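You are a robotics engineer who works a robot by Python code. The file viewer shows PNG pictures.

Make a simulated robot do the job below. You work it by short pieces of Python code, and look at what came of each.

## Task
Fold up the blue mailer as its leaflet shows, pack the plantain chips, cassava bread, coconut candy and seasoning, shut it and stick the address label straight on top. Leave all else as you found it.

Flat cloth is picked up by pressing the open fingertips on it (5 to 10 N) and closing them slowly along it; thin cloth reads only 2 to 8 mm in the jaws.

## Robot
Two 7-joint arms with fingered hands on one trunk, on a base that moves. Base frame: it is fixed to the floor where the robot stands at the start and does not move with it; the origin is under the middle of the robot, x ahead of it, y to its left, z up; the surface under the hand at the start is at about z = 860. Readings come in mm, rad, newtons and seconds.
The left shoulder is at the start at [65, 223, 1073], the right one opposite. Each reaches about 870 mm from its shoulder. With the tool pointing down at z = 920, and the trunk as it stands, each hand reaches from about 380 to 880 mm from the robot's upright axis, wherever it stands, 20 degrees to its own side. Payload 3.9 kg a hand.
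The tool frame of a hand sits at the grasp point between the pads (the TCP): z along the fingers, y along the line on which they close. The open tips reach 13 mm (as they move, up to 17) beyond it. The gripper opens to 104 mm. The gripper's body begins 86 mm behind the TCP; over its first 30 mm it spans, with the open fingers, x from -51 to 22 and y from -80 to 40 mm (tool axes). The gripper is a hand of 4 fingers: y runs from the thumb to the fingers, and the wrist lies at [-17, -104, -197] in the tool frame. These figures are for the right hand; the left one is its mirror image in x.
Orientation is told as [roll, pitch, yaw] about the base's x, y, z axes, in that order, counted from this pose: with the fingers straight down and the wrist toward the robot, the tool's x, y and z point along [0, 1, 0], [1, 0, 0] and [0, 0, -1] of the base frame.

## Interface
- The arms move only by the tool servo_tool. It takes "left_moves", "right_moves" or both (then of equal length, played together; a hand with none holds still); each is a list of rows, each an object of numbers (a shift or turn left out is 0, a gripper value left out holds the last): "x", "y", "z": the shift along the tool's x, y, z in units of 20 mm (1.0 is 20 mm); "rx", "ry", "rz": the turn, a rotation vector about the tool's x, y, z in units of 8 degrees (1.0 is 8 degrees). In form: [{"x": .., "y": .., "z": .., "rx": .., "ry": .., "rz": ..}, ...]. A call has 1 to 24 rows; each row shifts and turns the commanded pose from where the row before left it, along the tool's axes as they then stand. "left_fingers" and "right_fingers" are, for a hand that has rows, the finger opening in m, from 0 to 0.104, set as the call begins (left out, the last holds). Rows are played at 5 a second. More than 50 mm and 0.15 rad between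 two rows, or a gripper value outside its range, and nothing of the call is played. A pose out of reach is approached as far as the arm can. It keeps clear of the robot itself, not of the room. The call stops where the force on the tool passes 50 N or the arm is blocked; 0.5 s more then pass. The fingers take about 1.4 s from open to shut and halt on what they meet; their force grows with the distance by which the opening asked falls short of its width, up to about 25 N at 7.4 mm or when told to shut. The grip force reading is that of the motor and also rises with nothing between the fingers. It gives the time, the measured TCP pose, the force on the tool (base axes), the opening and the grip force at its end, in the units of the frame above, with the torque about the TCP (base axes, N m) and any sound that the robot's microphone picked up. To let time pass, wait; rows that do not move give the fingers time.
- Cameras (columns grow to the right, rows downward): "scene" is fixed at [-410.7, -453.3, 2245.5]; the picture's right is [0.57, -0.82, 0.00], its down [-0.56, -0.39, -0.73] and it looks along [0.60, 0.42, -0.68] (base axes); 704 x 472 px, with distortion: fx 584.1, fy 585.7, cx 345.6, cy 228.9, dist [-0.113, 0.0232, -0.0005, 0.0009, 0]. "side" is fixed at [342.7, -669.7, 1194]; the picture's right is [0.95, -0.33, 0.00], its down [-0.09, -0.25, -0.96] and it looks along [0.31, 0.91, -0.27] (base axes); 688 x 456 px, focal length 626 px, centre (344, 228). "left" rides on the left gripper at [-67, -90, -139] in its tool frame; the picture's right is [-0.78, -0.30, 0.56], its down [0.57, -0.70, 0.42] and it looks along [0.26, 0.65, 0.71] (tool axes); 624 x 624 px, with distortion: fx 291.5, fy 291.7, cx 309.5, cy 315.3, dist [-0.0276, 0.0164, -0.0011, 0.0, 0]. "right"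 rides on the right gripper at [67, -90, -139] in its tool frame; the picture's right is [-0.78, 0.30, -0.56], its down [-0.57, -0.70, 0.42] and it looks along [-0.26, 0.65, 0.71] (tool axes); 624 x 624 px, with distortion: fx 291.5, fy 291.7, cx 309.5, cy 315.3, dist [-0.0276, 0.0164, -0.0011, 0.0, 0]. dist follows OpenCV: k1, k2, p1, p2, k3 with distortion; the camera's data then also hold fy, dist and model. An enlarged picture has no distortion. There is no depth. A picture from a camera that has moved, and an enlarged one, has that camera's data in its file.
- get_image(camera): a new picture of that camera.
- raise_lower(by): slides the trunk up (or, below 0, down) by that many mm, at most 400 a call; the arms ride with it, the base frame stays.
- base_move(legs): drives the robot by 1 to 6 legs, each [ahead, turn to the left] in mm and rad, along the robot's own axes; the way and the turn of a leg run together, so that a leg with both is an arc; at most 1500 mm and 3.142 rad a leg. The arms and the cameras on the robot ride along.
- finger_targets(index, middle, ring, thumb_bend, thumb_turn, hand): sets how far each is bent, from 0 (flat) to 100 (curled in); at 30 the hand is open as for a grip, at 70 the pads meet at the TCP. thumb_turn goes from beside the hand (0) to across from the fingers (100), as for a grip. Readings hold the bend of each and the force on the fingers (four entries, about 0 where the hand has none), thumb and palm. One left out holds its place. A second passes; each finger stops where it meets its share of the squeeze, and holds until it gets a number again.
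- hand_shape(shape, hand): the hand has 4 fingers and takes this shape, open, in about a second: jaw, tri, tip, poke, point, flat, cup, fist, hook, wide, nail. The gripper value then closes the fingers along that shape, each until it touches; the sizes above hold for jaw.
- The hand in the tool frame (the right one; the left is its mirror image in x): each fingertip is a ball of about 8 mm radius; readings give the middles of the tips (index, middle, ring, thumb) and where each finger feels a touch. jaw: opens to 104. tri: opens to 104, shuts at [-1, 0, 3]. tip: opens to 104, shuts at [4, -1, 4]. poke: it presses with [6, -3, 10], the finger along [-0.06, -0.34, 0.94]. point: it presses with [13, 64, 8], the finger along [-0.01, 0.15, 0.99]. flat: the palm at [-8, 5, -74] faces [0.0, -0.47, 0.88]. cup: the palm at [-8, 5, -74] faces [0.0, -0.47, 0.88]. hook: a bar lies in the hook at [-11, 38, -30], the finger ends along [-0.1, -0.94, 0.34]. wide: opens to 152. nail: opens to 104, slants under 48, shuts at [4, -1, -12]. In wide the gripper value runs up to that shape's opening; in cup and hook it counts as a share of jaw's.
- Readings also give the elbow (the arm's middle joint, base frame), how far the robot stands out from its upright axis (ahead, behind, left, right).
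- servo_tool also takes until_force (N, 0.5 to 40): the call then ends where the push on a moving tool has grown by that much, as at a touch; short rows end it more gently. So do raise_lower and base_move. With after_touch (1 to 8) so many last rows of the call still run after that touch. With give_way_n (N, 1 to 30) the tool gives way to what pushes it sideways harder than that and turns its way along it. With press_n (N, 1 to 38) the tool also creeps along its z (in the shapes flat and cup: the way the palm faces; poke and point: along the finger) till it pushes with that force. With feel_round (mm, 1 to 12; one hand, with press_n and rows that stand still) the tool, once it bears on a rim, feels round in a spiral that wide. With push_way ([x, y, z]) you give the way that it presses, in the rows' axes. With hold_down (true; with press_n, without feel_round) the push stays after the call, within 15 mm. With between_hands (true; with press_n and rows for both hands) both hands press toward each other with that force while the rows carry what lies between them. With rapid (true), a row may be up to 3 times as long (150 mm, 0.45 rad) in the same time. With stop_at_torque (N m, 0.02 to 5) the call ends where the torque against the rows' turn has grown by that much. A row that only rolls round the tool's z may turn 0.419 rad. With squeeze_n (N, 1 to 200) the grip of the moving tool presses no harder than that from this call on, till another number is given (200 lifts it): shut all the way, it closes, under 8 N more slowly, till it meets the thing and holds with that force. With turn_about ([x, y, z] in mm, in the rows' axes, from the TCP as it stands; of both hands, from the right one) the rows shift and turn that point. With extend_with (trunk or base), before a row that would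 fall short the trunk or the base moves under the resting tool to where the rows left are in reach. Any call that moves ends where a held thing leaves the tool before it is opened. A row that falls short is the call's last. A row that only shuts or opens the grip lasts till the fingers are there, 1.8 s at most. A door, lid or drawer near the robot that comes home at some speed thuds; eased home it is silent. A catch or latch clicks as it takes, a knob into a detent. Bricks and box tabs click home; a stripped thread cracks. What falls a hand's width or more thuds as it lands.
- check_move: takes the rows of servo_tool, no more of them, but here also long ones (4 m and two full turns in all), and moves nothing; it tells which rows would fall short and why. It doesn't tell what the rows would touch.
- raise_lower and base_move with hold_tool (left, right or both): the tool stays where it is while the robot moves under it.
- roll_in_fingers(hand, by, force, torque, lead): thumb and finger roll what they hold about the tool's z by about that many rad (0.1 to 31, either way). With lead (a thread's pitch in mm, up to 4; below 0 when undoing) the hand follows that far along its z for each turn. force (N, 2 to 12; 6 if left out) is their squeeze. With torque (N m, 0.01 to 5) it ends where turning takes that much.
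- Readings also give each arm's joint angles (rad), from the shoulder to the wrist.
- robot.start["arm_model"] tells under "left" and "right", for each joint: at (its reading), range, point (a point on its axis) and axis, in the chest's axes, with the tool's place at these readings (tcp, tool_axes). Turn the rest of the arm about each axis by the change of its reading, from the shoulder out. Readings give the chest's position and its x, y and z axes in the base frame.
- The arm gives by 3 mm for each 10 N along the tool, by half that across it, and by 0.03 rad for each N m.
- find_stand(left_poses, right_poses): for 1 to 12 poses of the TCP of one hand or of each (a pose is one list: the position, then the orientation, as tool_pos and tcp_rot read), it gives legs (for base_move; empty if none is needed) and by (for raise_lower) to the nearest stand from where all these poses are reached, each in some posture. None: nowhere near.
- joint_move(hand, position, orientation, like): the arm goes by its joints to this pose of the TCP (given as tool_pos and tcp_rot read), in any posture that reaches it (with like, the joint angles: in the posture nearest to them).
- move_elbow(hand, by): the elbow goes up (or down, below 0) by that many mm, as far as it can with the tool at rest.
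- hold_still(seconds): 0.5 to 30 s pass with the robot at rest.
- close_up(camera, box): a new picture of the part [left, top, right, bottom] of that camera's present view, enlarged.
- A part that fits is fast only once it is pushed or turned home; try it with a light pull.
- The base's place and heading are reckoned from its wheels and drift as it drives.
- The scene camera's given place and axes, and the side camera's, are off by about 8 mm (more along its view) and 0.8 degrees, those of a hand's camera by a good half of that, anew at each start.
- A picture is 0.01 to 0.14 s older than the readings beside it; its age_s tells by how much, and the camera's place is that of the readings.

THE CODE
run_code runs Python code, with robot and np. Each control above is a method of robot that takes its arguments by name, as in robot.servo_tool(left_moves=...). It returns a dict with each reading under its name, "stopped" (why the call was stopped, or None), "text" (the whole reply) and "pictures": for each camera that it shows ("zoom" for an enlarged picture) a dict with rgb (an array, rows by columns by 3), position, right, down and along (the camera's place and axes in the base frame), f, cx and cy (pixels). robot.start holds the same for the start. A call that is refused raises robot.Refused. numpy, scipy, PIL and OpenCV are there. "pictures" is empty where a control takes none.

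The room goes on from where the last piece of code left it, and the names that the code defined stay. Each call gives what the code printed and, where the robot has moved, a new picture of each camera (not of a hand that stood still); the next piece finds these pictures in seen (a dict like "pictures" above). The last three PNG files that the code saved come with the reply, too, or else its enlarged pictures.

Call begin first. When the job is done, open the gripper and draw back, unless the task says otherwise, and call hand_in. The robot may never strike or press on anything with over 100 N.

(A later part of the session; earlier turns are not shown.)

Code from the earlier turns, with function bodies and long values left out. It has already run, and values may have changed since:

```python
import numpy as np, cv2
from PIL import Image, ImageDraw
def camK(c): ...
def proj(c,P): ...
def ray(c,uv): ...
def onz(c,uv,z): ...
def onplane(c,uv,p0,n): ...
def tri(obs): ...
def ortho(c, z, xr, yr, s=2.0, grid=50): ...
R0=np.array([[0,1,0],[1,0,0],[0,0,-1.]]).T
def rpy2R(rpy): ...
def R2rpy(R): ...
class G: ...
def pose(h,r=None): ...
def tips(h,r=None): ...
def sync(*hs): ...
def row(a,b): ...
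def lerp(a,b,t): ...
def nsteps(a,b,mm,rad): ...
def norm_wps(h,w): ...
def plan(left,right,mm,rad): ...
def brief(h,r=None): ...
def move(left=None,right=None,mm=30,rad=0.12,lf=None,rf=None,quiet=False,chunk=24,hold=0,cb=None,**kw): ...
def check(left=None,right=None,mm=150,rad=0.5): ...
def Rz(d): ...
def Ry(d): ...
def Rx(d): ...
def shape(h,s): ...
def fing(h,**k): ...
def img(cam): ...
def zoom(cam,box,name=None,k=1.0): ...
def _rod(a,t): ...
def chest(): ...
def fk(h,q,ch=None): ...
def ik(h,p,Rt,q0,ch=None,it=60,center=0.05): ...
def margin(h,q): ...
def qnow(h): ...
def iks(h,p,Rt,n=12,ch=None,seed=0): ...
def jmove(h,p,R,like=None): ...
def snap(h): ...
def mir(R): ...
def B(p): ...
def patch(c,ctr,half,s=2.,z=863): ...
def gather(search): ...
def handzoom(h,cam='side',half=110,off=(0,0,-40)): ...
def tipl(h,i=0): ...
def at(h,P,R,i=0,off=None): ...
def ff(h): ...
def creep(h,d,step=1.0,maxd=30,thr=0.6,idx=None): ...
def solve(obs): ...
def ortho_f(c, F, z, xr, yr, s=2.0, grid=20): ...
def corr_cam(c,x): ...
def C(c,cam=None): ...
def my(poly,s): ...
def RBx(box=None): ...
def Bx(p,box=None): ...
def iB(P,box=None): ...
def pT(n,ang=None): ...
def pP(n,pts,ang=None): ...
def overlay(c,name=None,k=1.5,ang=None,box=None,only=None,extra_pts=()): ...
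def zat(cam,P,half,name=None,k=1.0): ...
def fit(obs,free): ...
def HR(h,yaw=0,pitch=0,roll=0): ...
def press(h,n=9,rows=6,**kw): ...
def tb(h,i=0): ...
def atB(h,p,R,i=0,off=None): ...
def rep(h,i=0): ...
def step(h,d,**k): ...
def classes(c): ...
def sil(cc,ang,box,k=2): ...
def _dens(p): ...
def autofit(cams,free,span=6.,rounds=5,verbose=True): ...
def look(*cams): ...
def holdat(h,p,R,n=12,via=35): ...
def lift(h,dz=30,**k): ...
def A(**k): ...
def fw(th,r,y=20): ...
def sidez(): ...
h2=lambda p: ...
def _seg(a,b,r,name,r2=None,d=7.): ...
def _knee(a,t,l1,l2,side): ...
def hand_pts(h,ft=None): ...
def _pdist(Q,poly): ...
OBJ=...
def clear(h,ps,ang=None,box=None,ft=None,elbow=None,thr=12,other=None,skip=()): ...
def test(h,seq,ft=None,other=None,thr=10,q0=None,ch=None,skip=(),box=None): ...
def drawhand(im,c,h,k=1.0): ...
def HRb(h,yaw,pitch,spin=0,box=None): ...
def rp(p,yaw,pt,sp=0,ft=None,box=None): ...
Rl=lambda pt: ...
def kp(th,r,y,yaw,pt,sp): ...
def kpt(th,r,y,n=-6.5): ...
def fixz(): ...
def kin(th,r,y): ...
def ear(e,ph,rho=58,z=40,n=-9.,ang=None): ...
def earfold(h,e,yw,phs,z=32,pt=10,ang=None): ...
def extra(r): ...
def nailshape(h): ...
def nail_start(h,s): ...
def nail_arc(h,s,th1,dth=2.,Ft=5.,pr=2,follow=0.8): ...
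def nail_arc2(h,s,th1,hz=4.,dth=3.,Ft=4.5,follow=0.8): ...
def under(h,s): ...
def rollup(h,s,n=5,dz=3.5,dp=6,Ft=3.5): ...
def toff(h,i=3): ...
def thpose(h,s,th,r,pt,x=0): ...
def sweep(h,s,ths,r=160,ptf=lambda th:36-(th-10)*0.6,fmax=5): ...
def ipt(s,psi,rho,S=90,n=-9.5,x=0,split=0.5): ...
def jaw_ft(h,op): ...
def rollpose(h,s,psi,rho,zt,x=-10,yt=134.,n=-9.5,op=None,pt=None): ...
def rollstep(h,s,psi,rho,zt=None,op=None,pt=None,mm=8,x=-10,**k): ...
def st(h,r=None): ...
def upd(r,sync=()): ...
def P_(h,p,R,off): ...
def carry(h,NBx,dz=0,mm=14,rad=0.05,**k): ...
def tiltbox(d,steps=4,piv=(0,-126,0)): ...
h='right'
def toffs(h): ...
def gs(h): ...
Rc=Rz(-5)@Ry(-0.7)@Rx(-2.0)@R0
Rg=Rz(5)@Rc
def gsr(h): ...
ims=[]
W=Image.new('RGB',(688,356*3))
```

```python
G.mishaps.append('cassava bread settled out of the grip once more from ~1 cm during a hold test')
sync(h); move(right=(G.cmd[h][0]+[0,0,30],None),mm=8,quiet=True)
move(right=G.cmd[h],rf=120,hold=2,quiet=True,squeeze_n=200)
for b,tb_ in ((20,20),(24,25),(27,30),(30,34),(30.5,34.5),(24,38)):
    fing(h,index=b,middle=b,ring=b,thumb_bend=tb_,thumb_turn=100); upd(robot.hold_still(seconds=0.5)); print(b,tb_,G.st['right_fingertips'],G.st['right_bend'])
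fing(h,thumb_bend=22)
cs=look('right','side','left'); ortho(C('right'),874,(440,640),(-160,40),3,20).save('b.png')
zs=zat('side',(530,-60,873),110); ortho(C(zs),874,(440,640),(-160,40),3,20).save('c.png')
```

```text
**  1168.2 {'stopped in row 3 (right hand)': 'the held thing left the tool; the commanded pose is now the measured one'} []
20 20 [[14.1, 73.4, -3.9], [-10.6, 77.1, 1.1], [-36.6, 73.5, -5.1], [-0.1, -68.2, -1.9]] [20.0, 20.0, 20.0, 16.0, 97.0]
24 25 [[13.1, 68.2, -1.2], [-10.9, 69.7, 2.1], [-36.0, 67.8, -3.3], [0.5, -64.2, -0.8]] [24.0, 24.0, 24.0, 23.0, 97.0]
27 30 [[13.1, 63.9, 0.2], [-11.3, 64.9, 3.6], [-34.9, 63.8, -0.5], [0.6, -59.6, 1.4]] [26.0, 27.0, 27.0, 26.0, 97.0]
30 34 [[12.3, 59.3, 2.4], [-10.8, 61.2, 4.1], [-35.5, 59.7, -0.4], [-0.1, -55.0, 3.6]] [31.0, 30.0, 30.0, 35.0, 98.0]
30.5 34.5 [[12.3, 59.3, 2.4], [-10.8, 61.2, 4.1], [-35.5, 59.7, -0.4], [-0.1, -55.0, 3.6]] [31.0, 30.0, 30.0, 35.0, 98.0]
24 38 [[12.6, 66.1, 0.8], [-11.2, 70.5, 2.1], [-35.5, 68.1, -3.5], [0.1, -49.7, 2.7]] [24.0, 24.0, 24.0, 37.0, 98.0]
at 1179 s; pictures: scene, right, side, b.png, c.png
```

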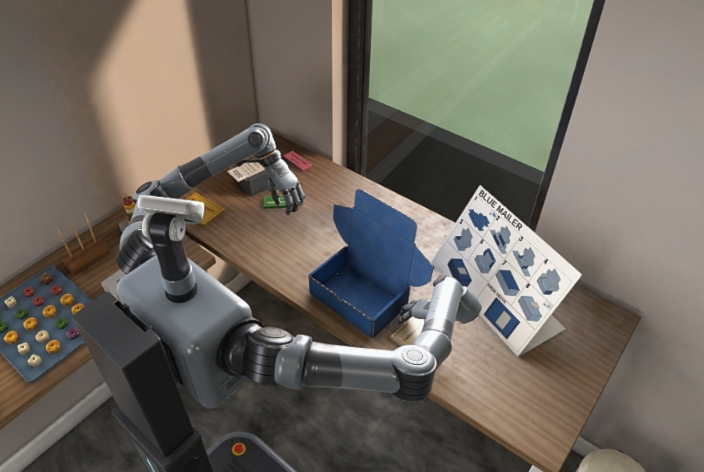

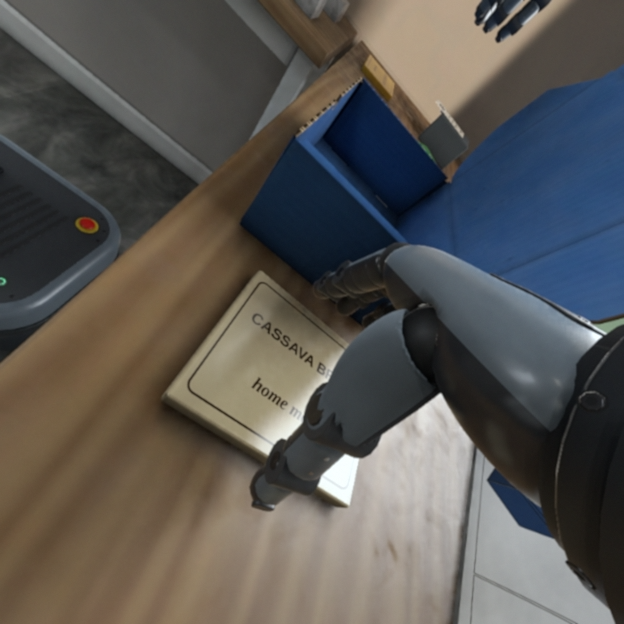

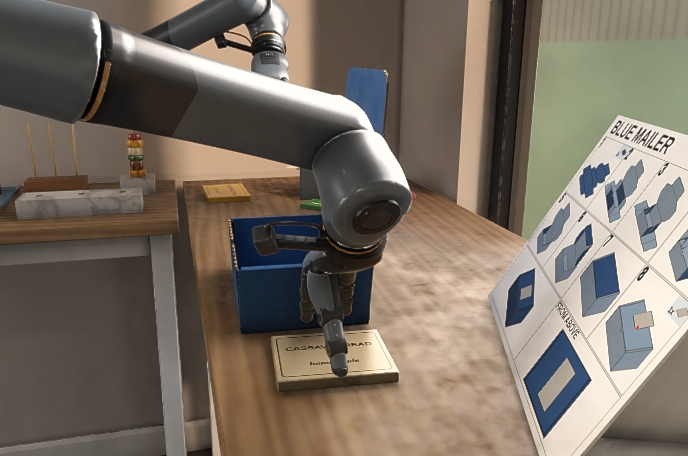

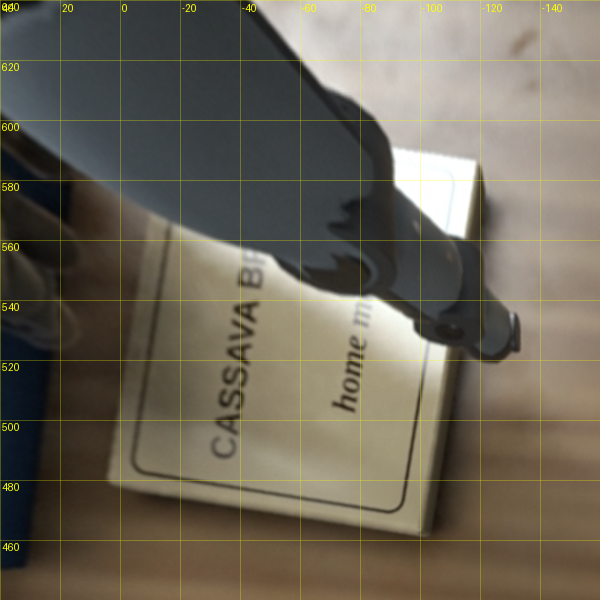

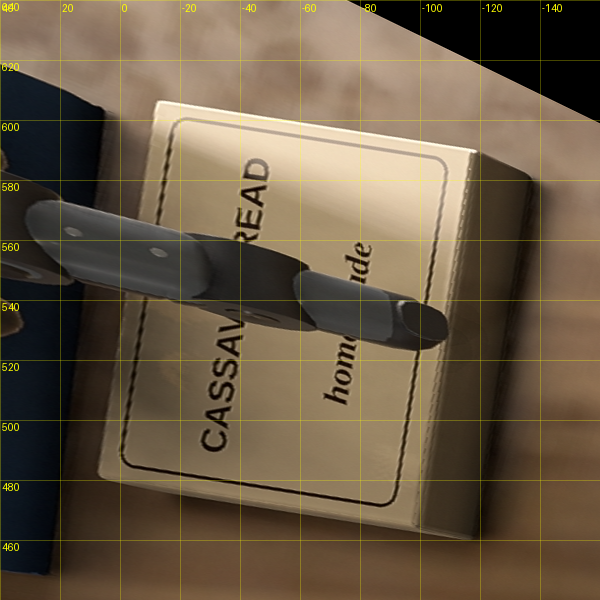

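```python
def levelR(yaw,pts):
    "attitude with closing direction yaw and the three tool points level"
    pts=np.array(pts,float); n=np.cross(pts[1]-pts[0],pts[2]-pts[0]); n/=np.linalg.norm(n); n*=np.sign(n[2])
    y=np.array([0,1.,0]); y-=n*(y@n); y/=np.linalg.norm(y); x=np.cross(y,n)
    return Rz(yaw)@R0@np.array([x,y,n])
fing(h,index=26,middle=17,ring=26,thumb_bend=21); upd(robot.hold_still(seconds=0.5)); ft=np.array(G.st['right_fingertips']); print(ft.tolist())
Rg0=levelR(0,[ft[0],ft[2],(0,-54,3.4)]); yaw=81; Rc=Rz(yaw)@Rg0
cen=np.array([532.5,-57.5,860]); off=np.array([-5.5,(ft[0,1]+ft[2,1])/2-54-7-3.5,0])
pc=cen-Rc@off; print(pc)
move(right=(np.r_[pc[:2],892],Rc),mm=8,quiet=True)
for z in (882,877,873,870):
    move(right=(np.r_[pc[:2],z],Rc),mm=8,quiet=True)
    if ff(h).max()>0.5: print('early',z); break
gs(h)
if ff(h).max()<0.5:
    creep(h,[0,0,-1],0.7,8,0.35); gs(h); print(pose(h)[0])
    move(right=(G.cmd[h][0]+[0,0,0.7],None),quiet=True)
    b=28
    while b<46:
        fing(h,thumb_bend=b); print(b,end=' '); gs(h)
        if ff(h)[4]>4.5: break
        b+=3 if ff(h)[4]<1 else 1.5
    G.tbend=b
print(G.st['right_fingertips'])
zs=zat('side',(533,-60,880),110,'a')
```

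```text
[[12.5, 64.0, -0.4], [-10.9, 80.9, -0.7], [-34.8, 66.4, -2.2], [0.7, -68.1, -2.1]]
[526.96296311 -57.32402962 860.22418053]
early 873
117.9 [870.8, 870.2, 871.4, 877.7] [0.6, 0.0, 0.1, 0.0, 0.0, 0.0] [[-1.6, -8.1, 2.7], None, None, None] None 
[[12.6, 64.9, 0.2], [-10.9, 80.9, -0.7], [-34.8, 66.4, -2.2], [0.7, -68.1, -2.1]]
at 1183 s; pictures: scene, right, side, a.png
```

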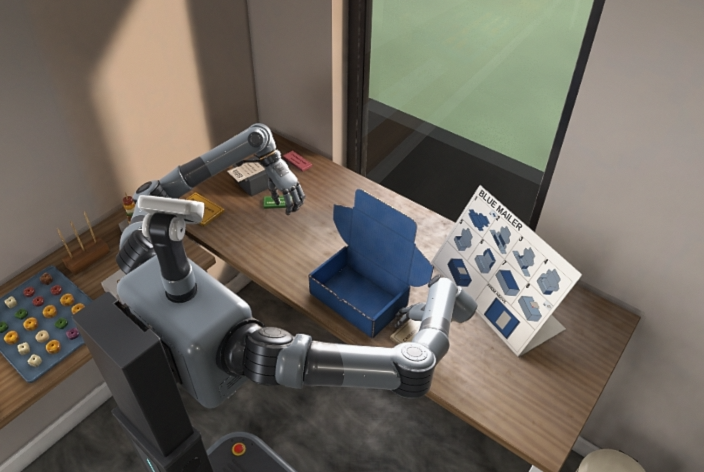

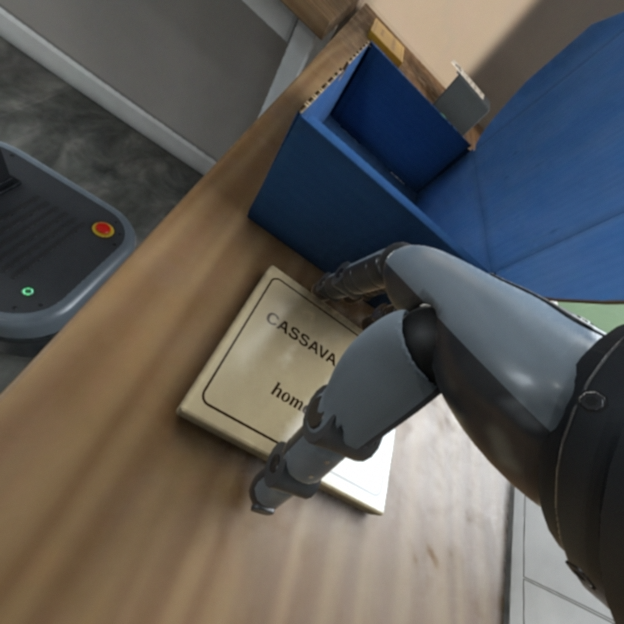

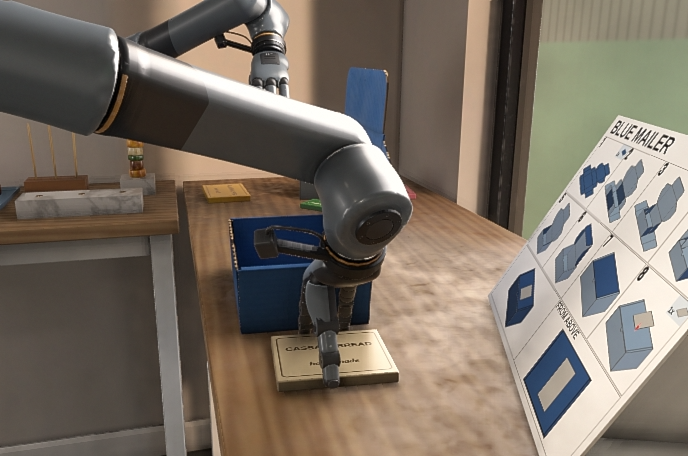

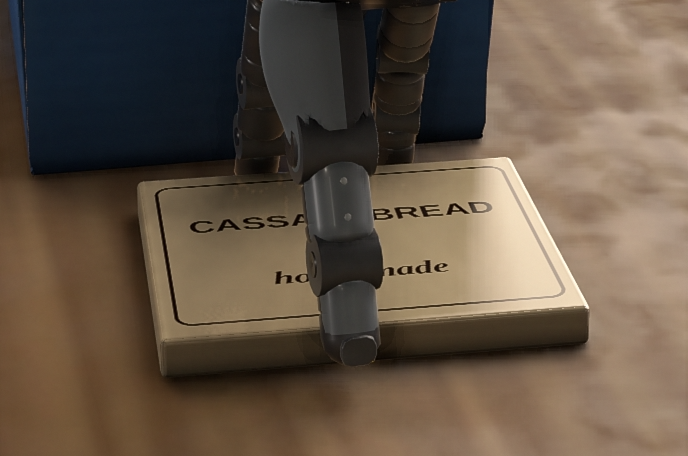

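```python
move(right=(G.cmd[h][0]+[0,0,18],None),mm=6,quiet=True)
fing(h,index=22,middle=27,ring=23,thumb_bend=21); upd(robot.hold_still(seconds=0.5)); ft=np.array(G.st['right_fingertips']); print(ft.tolist())
Rg0=Ry(-0.3)@R0; Rc=Rz(yaw)@Rg0
off=np.array([-5.5,ft[1,1]-54-7-4,0]); pc=cen-Rc@off; print(pc)
move(right=(np.r_[pc[:2],890],Rc),mm=8,quiet=True)
def lower_to_desk(h,pc,Rc,zs=(882,877,873.5)):
    for z in zs:
        move(**{h:(np.r_[pc[:2],z],Rc)},mm=8,quiet=True)
        if ff(h).max()>0.5: print('early',z); gs(h); return False
    creep(h,[0,0,-1],0.7,9,0.35); gs(h); print(pose(h)[0]); return True
def thumb_close(h,b,F=4.5,bmax=48):
    while b<bmax:
        fing(h,thumb_bend=b); print(b,end=' '); gs(h)
        if ff(h)[4]>F: break
        b+=3 if ff(h)[4]<1 else 2
    G.tbend=b
if lower_to_desk(h,pc,Rc):
    move(right=(G.cmd[h][0]+[0,0,0.7],None),quiet=True)
    thumb_close(h,28)
print(G.st['right_fingertips'])
zs=zat('side',(533,-60,880),110,'a')
```

```text
[[13.2, 70.2, -3.5], [-10.9, 65.1, 4.2], [-35.7, 69.0, -3.3], [0.7, -68.1, -2.1]]
[527.05207089 -56.73837792 859.9994764 ]
123.3 [875.6, 868.0, 875.5, 874.5] [0.0, 0.5, 0.0, 0.0, 0.0, 0.1] [None, [0.9, 4.5, -7.6], None, None] None 
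[526.7 -58.2 872.3]
28 116.3 [875.2, 868.3, 875.0, 870.9] [0.0, 1.2, 0.0, 0.0, 1.1, 0.0] [None, [-0.8, -7.4, 1.2], None, [0.7, 7.7, 1.1]] [-0.12, -0.1, 0.21] 
30 118.6 [875.0, 868.2, 874.9, 872.0] [0.0, 0.0, 0.0, 0.0, 0.1, 0.0] [None, None, None, None] [-0.12, -0.21, 0.24] 
33 113.8 [875.8, 869.6, 877.3, 871.5] [0.0, 5.2, 0.1, 0.1, 4.7, 0.0] [None, [-0.1, -6.3, 0.8], None, [1.9, 8.2, 2.6]] [0.12, -0.12, 0.54] 
[[14.0, 69.4, -2.8], [-10.8, 65.3, 3.4], [-35.9, 69.2, -4.3], [-0.2, -58.4, 1.9]]
at 1194 s; pictures: scene, right, side, a.png
```

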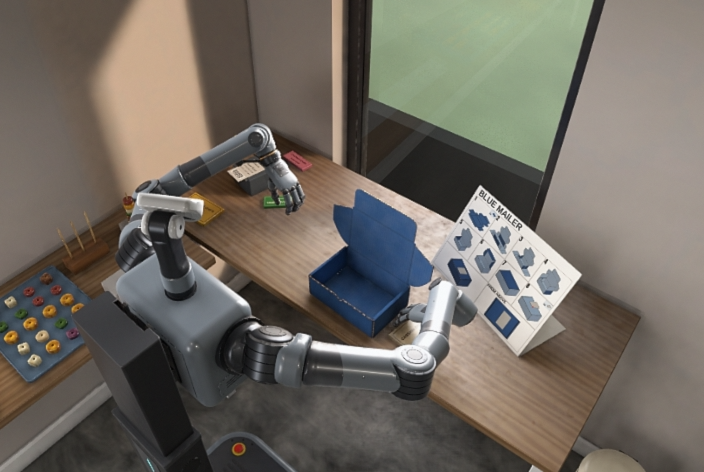

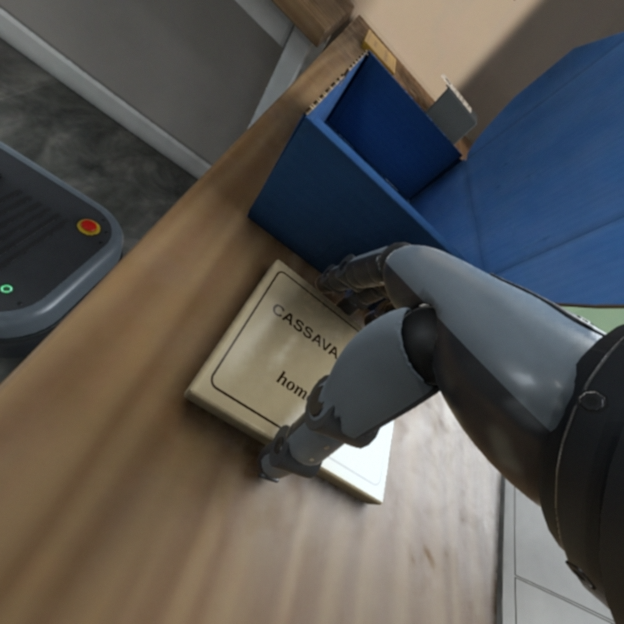

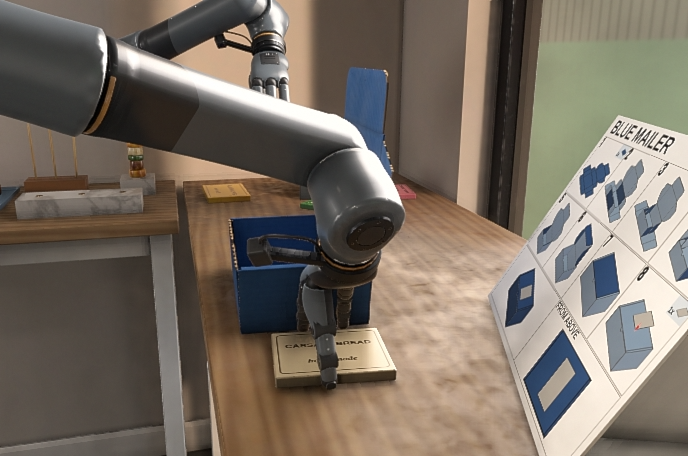

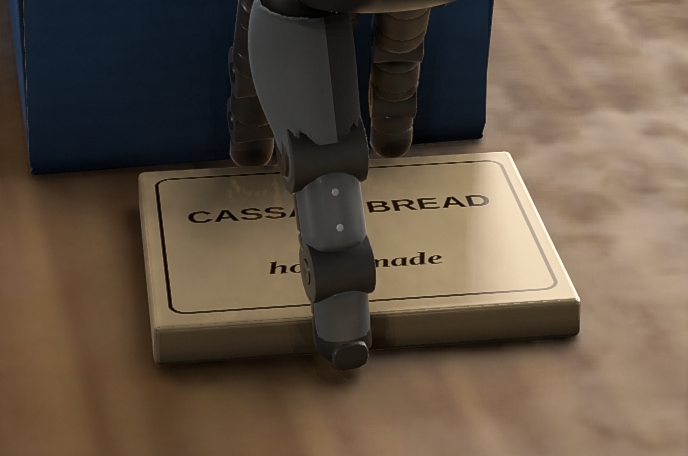

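```python
fing(h,thumb_bend=26); gs(h)
c0=tips(h)[1]; Rg0=Ry(-2.0)@R0; Rc=Rz(yaw)@Rg0
p,R=pose(h); move(right=(c0+[0,0,0.3]-Rc@tipl(h,1),Rc),quiet=True); gs(h)
creep(h,[0,0,-1],0.5,5,0.6); gs(h)
thumb_close(h,31,F=5)
move(right=(G.cmd[h][0]+[0,0,9],None),mm=3,quiet=True)
for i in range(7): upd(robot.hold_still(seconds=3)); gsr(h)
print(G.st['right_fingertips'])
zs=zat('side',(533,-60,880),110,'a')
```

```text
117.8 [873.8, 868.7, 876.4, 872.7] [0.0, 0.1, 0.1, 0.1, 0.0, 0.0] [None, None, None, None] [0.01, 0.22, 0.52] 
119.7 [874.0, 868.7, 876.5, 869.1] [0.1, 0.0, 0.0, 0.0, 0.2, 0.0] [None, None, None, None] None 
117.6 [874.2, 868.9, 876.7, 867.7] [0.1, 0.2, 0.0, 0.0, 1.5, 0.1] [None, None, None, [0.5, 4.8, -1.2]] None 
31 114.0 [874.1, 868.1, 876.6, 866.4] [0.1, 3.9, 0.1, 0.1, 5.6, 0.0] [None, [-0.4, -5.6, 0.1], None, [1.2, 7.3, 2.4]] [-0.12, -0.95, 2.47] 
112.6 [0.1, 4.8, 0.0, 0.0, 4.5, 0.1] edge above tips [None, -0.2, None, 6.1] [0.04, 0.24, -0.73] 
112.6 [0.1, 4.8, 0.0, 0.1, 4.6, 0.0] edge above tips [None, 0.1, None, 5.6] [-0.16, 0.09, -0.64] 
112.6 [0.1, 4.8, 0.0, 0.0, 4.7, 0.0] edge above tips [None, -0.3, None, 5.2] [-0.01, 0.07, -0.68] 
112.6 [0.0, 4.7, 0.0, 0.1, 4.6, 0.0] edge above tips [None, -0.7, None, 6.0] [-0.05, 0.07, -1.05] 
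112.6 [0.0, 4.7, 0.0, 0.0, 4.6, 0.0] edge above tips [None, -0.2, None, 6.6] [-0.06, 0.09, -0.73] 
112.6 [0.0, 4.7, 0.1, 0.0, 4.6, 0.1] edge above tips [None, 0.3, None, 5.5] [-0.14, -0.09, -0.78] 
112.6 [0.0, 4.6, 0.0, 0.0, 4.6, 0.0] edge above tips [None, -0.8, None, 6.1] [-0.03, -0.06, -0.83] 
[[12.9, 69.7, -1.8], [-11.5, 67.2, 1.9], [-35.9, 69.2, -4.3], [-1.4, -56.8, 2.9]]
at 1219 s; pictures: scene, right, side, a.png
```

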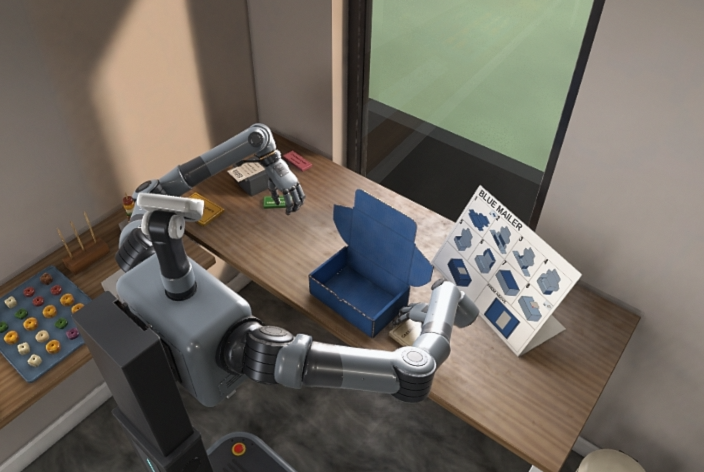

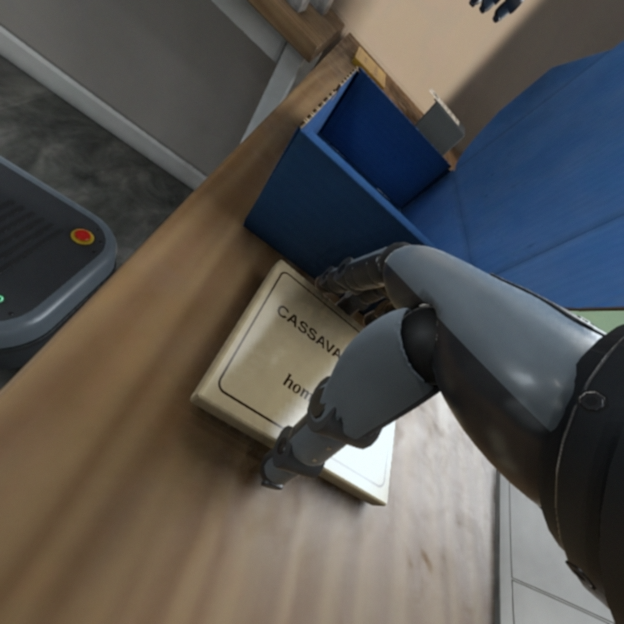

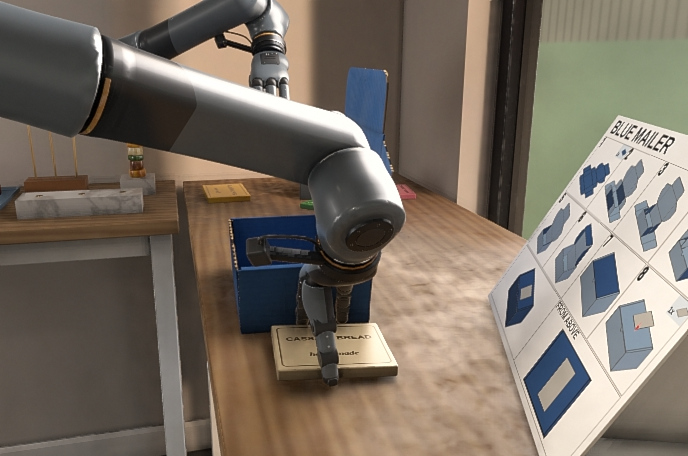

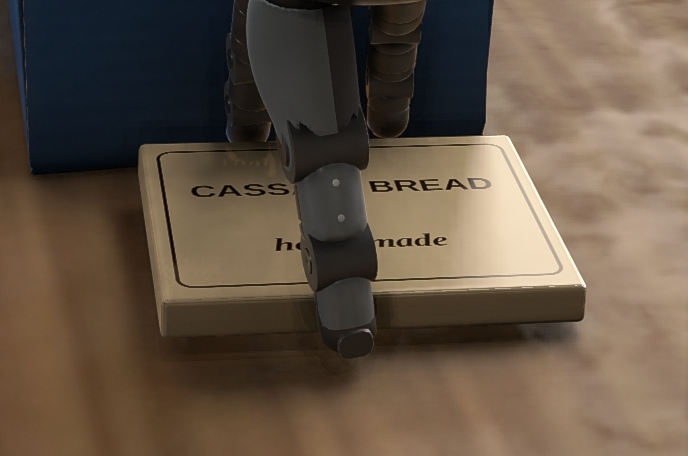

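```python
Rp=Rz(G.box['yaw']+90)@Rg0
p0=G.cmd[h][0].copy()
move(right=[(p0+[0,-20,4],Rp),(p0+[12,-20,10],Rp),(p0+[-8,-10,2],Rp),(p0+[0,0,4],Rp)],mm=12,quiet=True); upd(robot.hold_still(seconds=1)); gsr(h)
def edge(h,i):
    t=(G.st.get(h+'_touch') or [None]*4)[i]; return None if t is None else -(np.array(t)-tipl(h,i))[2]
ok=ff(h)[1]>4 and edge(h,1)>-1.5 and edge(h,3)>3.5 and G.st['right_mean force'][2]<-0.5
print(ok)
if ok:
    b0=iB(G.cmd[h][0])
    move(right=[(Bx((-10,b0[1],116)),Rp),(Bx((-10,-7,116)),Rp),(Bx((0,-7,100)),Rp)],mm=12,quiet=True); gsr(h)
    if ff(h)[1]>3:
        move(right=(Bx((0,-7,24)),Rp),mm=9,quiet=True); gsr(h)
cs=look('right','scene'); z=zat('scene',Bx((0,0,40)),170,'a')
```

```text
112.6 [0.0, 4.7, 0.0, 0.1, 4.5, 0.0] edge above tips [None, 0.9, None, 6.7] [0.07, 0.04, -0.48] 
False
at 1222 s; pictures: scene, right, side, a.png
```

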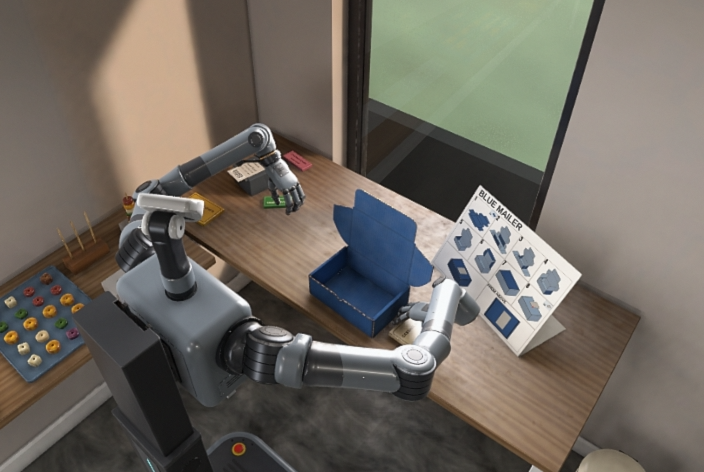

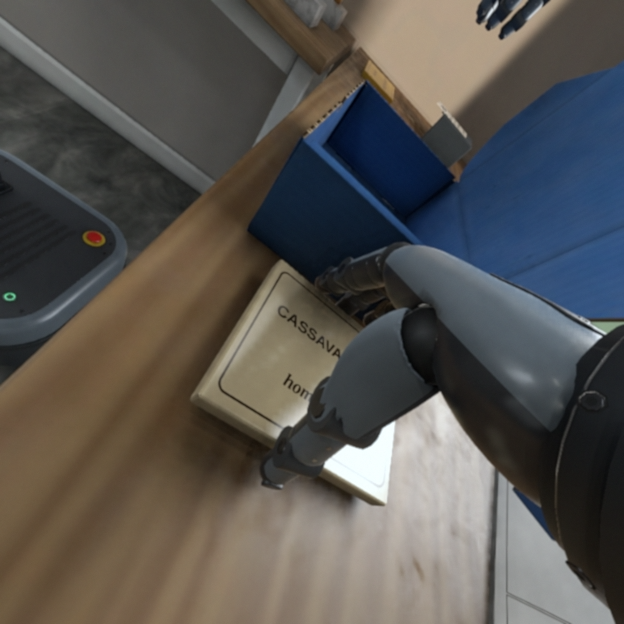

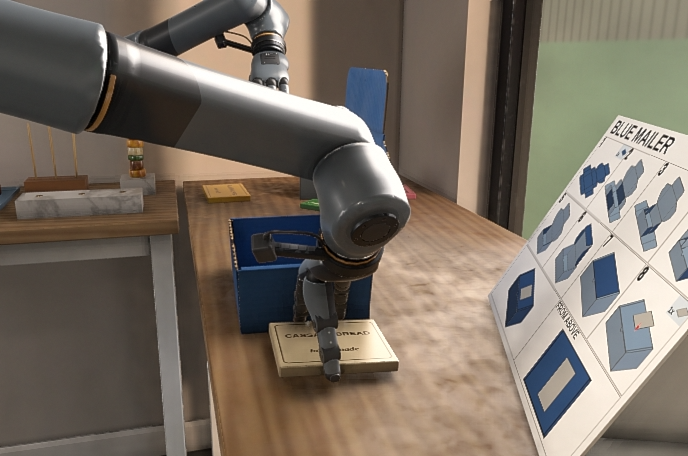

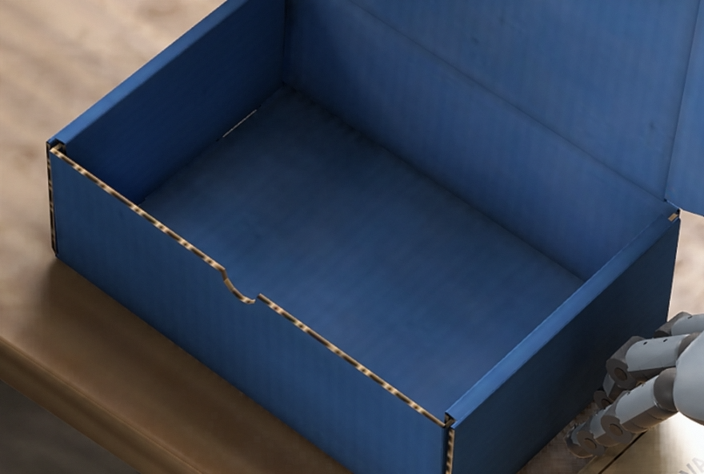

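```python
b0=iB(G.cmd[h][0])
move(right=[(Bx((-10,b0[1],116)),Rp),(Bx((-10,-7,116)),Rp),(Bx((0,-7,100)),Rp)],mm=12,quiet=True); gsr(h)
if ff(h)[1]>3:
    move(right=(Bx((0,-7,24)),Rp),mm=9,quiet=True); gsr(h)
cs=look('right','scene'); z=zat('scene',Bx((0,0,40)),170,'a')
```

```text
112.6 [0.0, 4.6, 0.1, 0.0, 4.6, 0.1] edge above tips [None, 0.2, None, 5.7] None 
112.6 [0.1, 4.7, 0.0, 0.1, 4.6, 0.0] edge above tips [None, 0.3, None, 5.9] None
at 1231 s; pictures: scene, right, side, a.png
```

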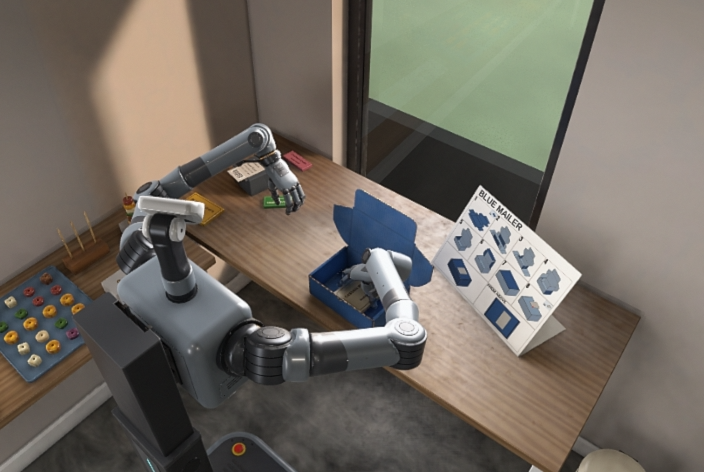

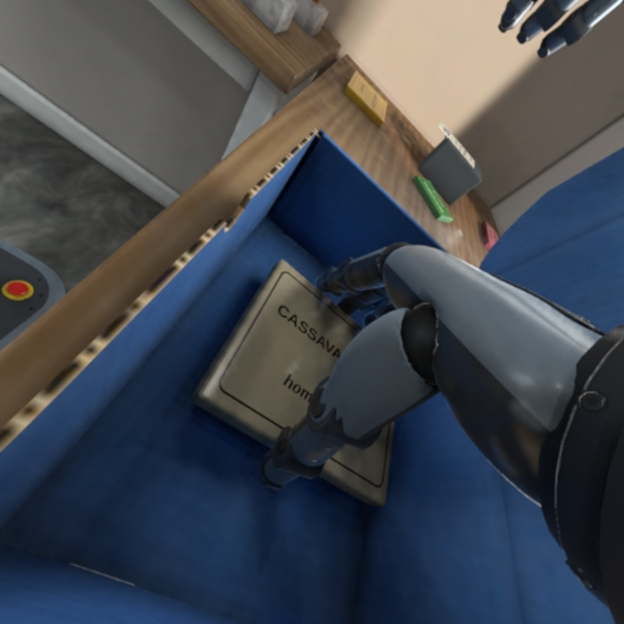

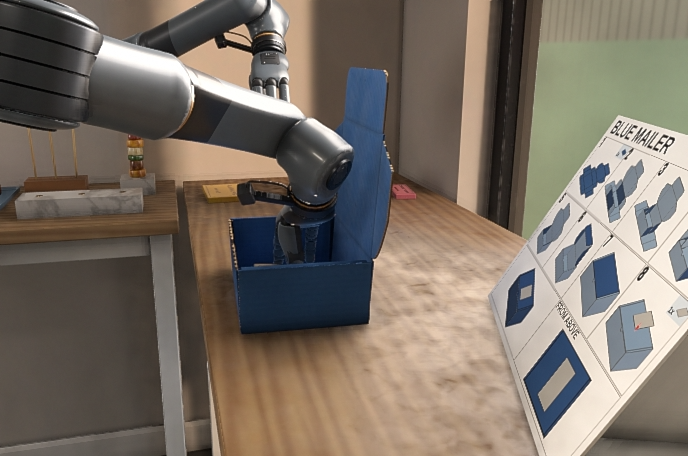

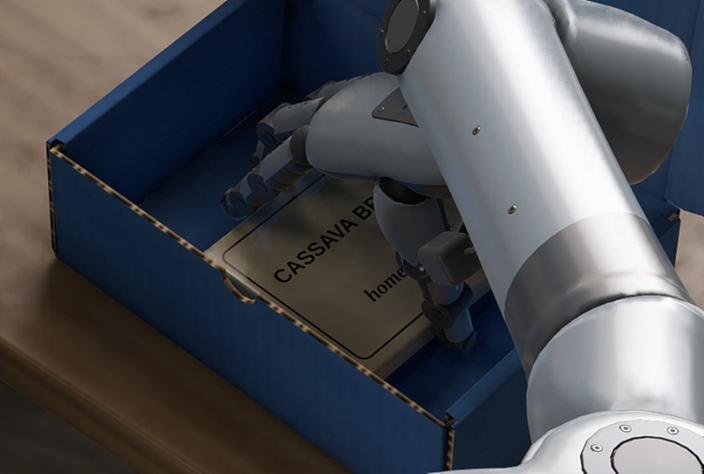

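```python
for z in (19,16,14,12.5):
    move(right=(Bx((0,-7,z)),Rp),mm=5,quiet=True,hold=2); gs(h)
    if G.st['right_mean force'][2]>0.8: break
fing(h,thumb_bend=22,middle=21,index=19,ring=19); gs(h)
step(h,(0,0,20),mm=7); gs(h)
step(h,(-8,0,110),mm=20)
move(right=(Bx((-20,-230,170)),HR('right',85,0)),mm=25,quiet=True)
cs=look('scene','side','left','right')
zz=[zat('side',Bx((0,0,110)),330),zat('scene',Bx((0,0,110)),380)]
autofit(zz,['K','lid','x','y','yaw'],span=3)
z=zat('scene',Bx((0,0,40)),170,'a')
z1=zat('scene',(350,800,900),260,'b'); z2=zat('side',(350,800,930),330,'c')
```

```text
112.6 [882.5, 878.7, 884.9, 873.8] [0.0, 4.7, 0.1, 0.0, 4.6, 0.0] [None, [-0.5, -7.1, 0.6], None, [0.5, 8.9, 6.0]] [-0.05, 0.31, -0.52] 
112.6 [880.2, 876.4, 882.6, 871.5] [0.1, 4.6, 0.0, 0.0, 4.6, 0.0] [None, [-1.4, -6.7, -0.5], None, [0.4, 8.9, 6.1]] [-0.05, -0.23, -0.66] 
112.6 [878.9, 875.1, 881.3, 870.6] [0.0, 4.7, 0.1, 0.0, 5.3, 0.0] [None, [-1.1, -5.9, 0.0], None, [0.5, 6.6, 4.1]] [0.24, 0.33, 0.23] 
113.5 [877.9, 871.8, 880.5, 871.5] [0.0, 4.7, 0.1, 0.1, 5.8, 0.0] [None, [0.0, -5.4, 1.6], None, [0.4, 6.9, 2.8]] [1.04, -0.25, 2.08] 
126.7 [880.4, 875.3, 881.2, 873.4] [0.0, 0.0, 0.0, 0.0, 0.0, 0.1] [None, None, None, None] [-0.15, -0.08, 0.76] 
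125.2 [898.0, 893.0, 898.8, 890.8] [0.1, 0.1, 0.0, 0.0, 0.1, 0.1] [None, None, None, None] None 
fit {'K': 85.0, 'lid': 0.8, 'x': 549.5, 'y': 167.2, 'yaw': -6.6}
at 1240 s; pictures: scene, right, side, a.png, b.png, c.png
```

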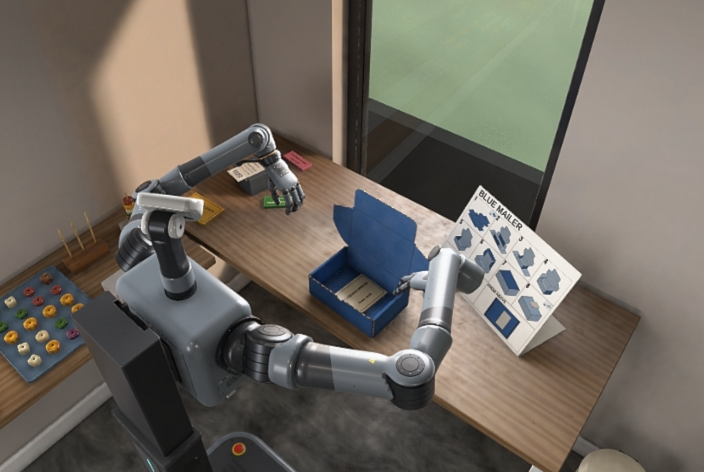

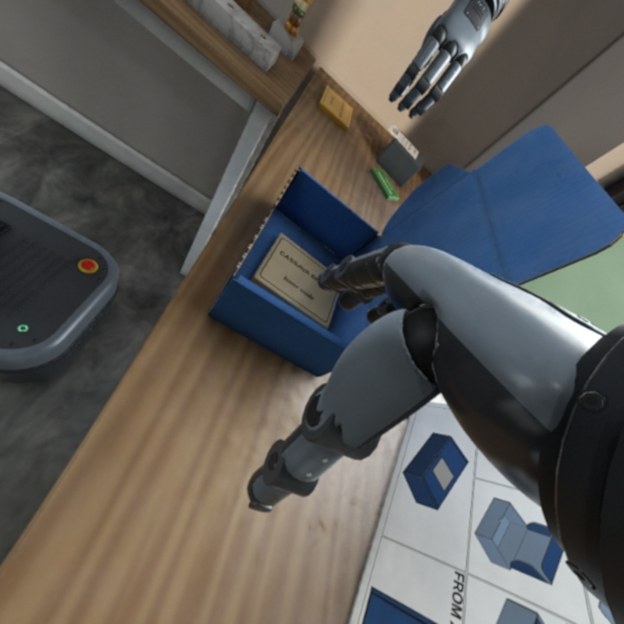

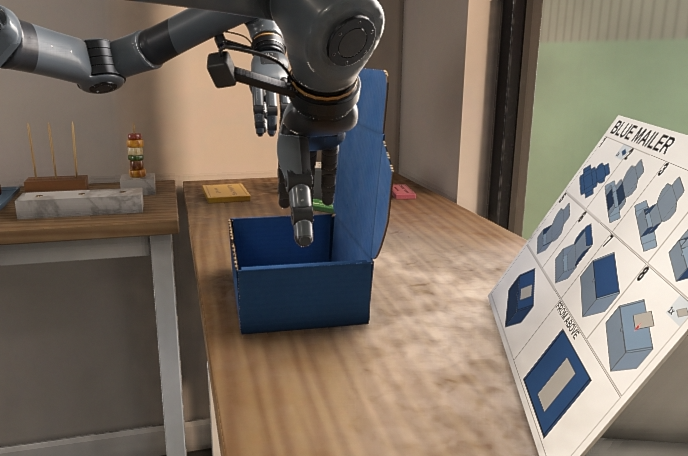

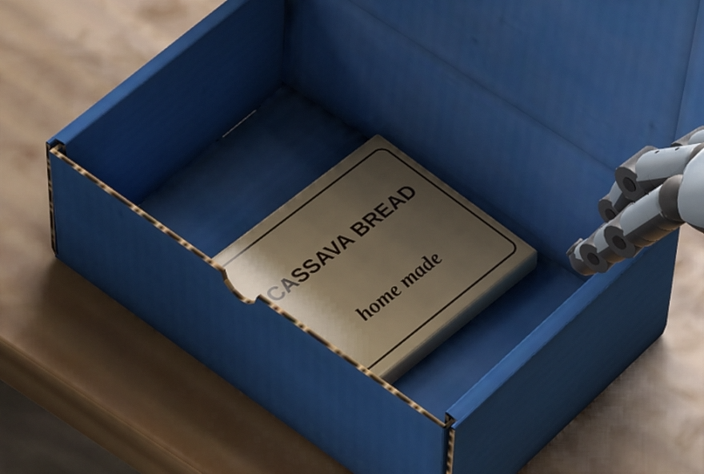

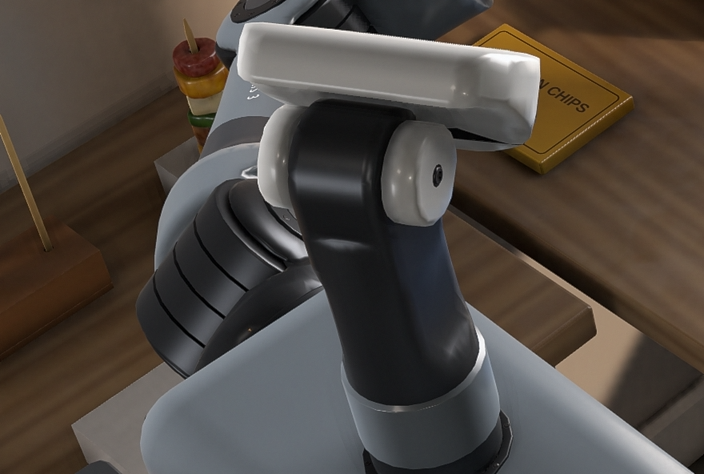

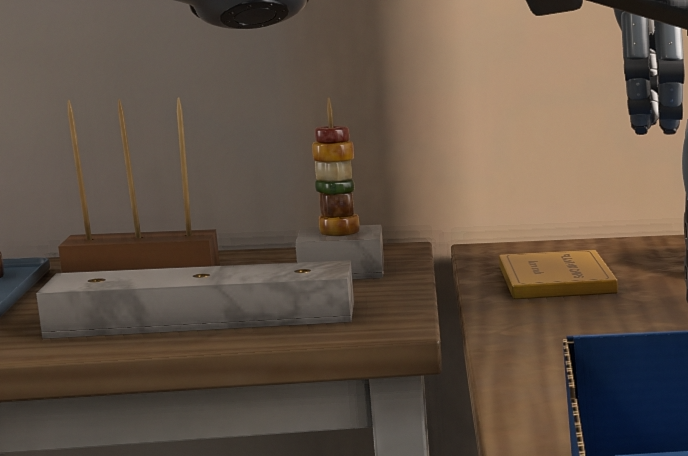

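```python
print(tri([(C(z1),(185,18)),(C(z2),(329,95))]))
print(tri([(C('scene'),(87,212)),(C(z2),(179,97))]))
print(onz(C(z2),(352,322),859),onz(C(z2),(42,336),859))
OBJ.pop('cass',None)
OBJ['skew1']=([(320,925),(380,925),(380,985),(320,985)],1030)
OBJ['skew2']=([(90,900),(260,900),(260,990),(90,990)],1030)
print(chest(),G.st['robot x, y, heading'],G.st['trunk travel left (down, up)'])
h='left'; print(np.round(fk(h,qnow(h))[2],0)[[1,3,5]])
ftj=jaw_ft('left',100)
def Lyaw(a,pt=0): return Rz(a)@Ry(-pt)@R0
q=test(h,[((np.array([590,600,1020.]),Lyaw(-60)),G.ang,'a'),((np.array([570,760,1000.]),Lyaw(-25)),G.ang,'b'),((np.array([557,845,960.]),Lyaw(-2)),G.ang,'c'),((np.array([557,845,872.]),Lyaw(-2)),G.ang,'d')],ft=ftj,thr=60,skip=('desk','chips'))
print(np.round(q,2),np.round(fk(h,q)[2],0)[[1,3,5]])
q=test(h,[((np.array([747,648,960.]),Lyaw(41)),G.ang,'s'),((np.array([747,648,872.]),Lyaw(41)),G.ang,'s2')],ft=jaw_ft('left',64),thr=40,skip=('desk','seas'),q0=q)
print(np.round(q,2),np.round(fk(h,q)[2],0)[[1,3,5]])
q=test(h,[((np.array([747,648,960.]),Lyaw(-49)),G.ang,'sl'),((np.array([747,648,872.]),Lyaw(-49)),G.ang,'sl2')],ft=jaw_ft('left',104),thr=40,skip=('desk','seas'))
print(np.round(q,2),np.round(fk(h,q)[2],0)[[1,3,5]])
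q=test(h,[((Bx((0,200,130)),Lyaw(-6.6)),G.ang,'p0'),((Bx((0,0,130)),Lyaw(-6.6)),G.ang,'p1'),((Bx((3,0,70)),Lyaw(-6.6)),G.ang,'p2'),((Bx((3,0,28)),Lyaw(-6.6)),G.ang,'p3')],ft=ftj,thr=25,skip=('desk','base'))
print(np.round(q,2),np.round(fk(h,q)[2],0)[[1,3,5]])
Image.fromarray(G.pic['side']['rgb']).resize((172,114)).save('a.png')
```

```text
(array([ 355.7683731 ,  946.37531354, 1036.06384474]), [0.4, 0.4])
(array([ 219.20534294,  968.47334499, 1035.8314519 ]), [0.4, 0.4])
[357.77989878 731.1844645  859.        ] [107.59109479 757.02198717 859.        ]
(array([  -6.8,  287.6, 1233.6]), array([[ 9.954e-01,  9.550e-02,  3.000e-04],
       [-9.550e-02,  9.954e-01,  2.000e-04],
       [-3.000e-04, -2.000e-04,  1.000e+00]])) [-6.1, 285.3, -0.094] [-682.0, 258.0]
[[  99.  500. 1240.]
 [ 294.  703. 1172.]
 [ 605.  565. 1264.]]
a m0.77(j6) 
b m0.84(j4) 
c m0.92(j4) 
d m1.03(j4) skew1/fore:47 table2/thTip:48 table2/thD:50 skew1/wrist:52 table2/thM:56
[-0.1   1.16  0.03  1.48  1.22 -0.83 -0.09] [[  82.  503. 1234.]
 [ 118.  767. 1118.]
 [ 453.  865. 1069.]]
s m0.67(j6) disp/ringTip:39 disp/ringD:40
s2 m0.86(j6) disp/ringM:17 disp/ringP:17 disp/ringD:21
[ 0.76  0.77 -0.74  1.04  0.46 -1.15  1.26] [[  98.  500. 1239.]
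 [ 312.  640. 1102.]
 [ 657.  592. 1068.]]
sl m0.45(j4) 
sl2 UNREACH 16 1 
[ 1.    0.74 -0.56  0.49  1.58 -1.12 -1.13] [[ 101.  498. 1243.]
 [ 352.  617. 1156.]
 [ 676.  728. 1071.]]
p0 m0.37(j4) WL/idxD:25 WL/idxM:25
p1 m0.65(j4) lid/midD:20 lid/midM:20 lid/ringM:21
p2 m0.67(j6) K/midD:13 K/midM:13 lid/midD:13 lid/midM:13 lid/ringM:13 K/ringM:14 F/thTip:19 F/thD:20
p3 m0.68(j6) K/midD:9 K/midM:9 K/ringM:10 F/thTip:18 lid/ringM:18 lid/ringP:18 F/thD:20 lid/midP:21 F/thM:24
[ 1.08  0.48 -1.42  1.68  0.48 -1.33  1.57] [[ 102.  498. 1244.]
 [ 364.  532. 1124.]
 [ 451.  196. 1084.]]
at 1240 s; pictures: a.png
```

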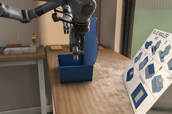

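```python
def cbel(r):
    e=np.array(r['left_elbow']); print('elbow',np.round(e)); return e[2]<1060
move(left=[(np.array([590,600,1020.]),Lyaw(-60))],mm=25,rad=0.1,lf=104)
move(left=[(np.array([570,740,1000.]),Lyaw(-20))],mm=25,rad=0.1); print(qnow(h))
print(clear(h,pose(h),elbow=np.array(G.st['left_elbow']),thr=80,skip=('desk',)))
move(left=[(np.array([557,835,950.]),Lyaw(-2))],mm=20,rad=0.1); print(qnow(h))
print(clear(h,pose(h),elbow=np.array(G.st['left_elbow']),thr=80,skip=('desk',)))
cs=look('left','side'); ortho(C('left'),873,(460,660),(745,945),3,20).save('b.png')
z2=zat('side',(450,850,950),300,'c')
```

```text
L p=[591.0, 597.6, 1020.2] err=[1.0, -2.4, 0.2] rerr=0.2 F=[0.4, 1.1, -0.4] w=103.2 ff=[0.0, 0.0, 0.1, 0.0, 0.0, 0.0] elb=[209.0, 763.0, 1177.0]
L p=[569.2, 738.3, 997.9] err=[-0.8, -1.7, -2.1] rerr=0.5 F=[-0.7, -1.2, -0.4] w=103.2 ff=[0.0, 0.0, 0.0, 0.0, 0.0, 0.1] elb=[129.0, 789.0, 1241.0]
[-0.157  1.649  0.04   1.777  1.714 -0.801 -0.133]
label/ringTip:79
L p=[558.0, 833.3, 950.1] err=[1.0, -1.7, 0.1] rerr=0.3 F=[-0.2, -0.3, -0.2] w=103.2 ff=[0.1, 0.0, 0.1, 0.1, 0.0, 0.1] elb=[118.0, 791.0, 1235.0]
[-0.246  1.63  -0.026  1.628  1.588 -0.663  0.07 ]
chips/idxTip:67 chips/midTip:67 chips/thTip:68 label/idxD:77 label/idxTip:77 label/idxM:79
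at 1246 s; pictures: scene, left, side, b.png, c.png
```

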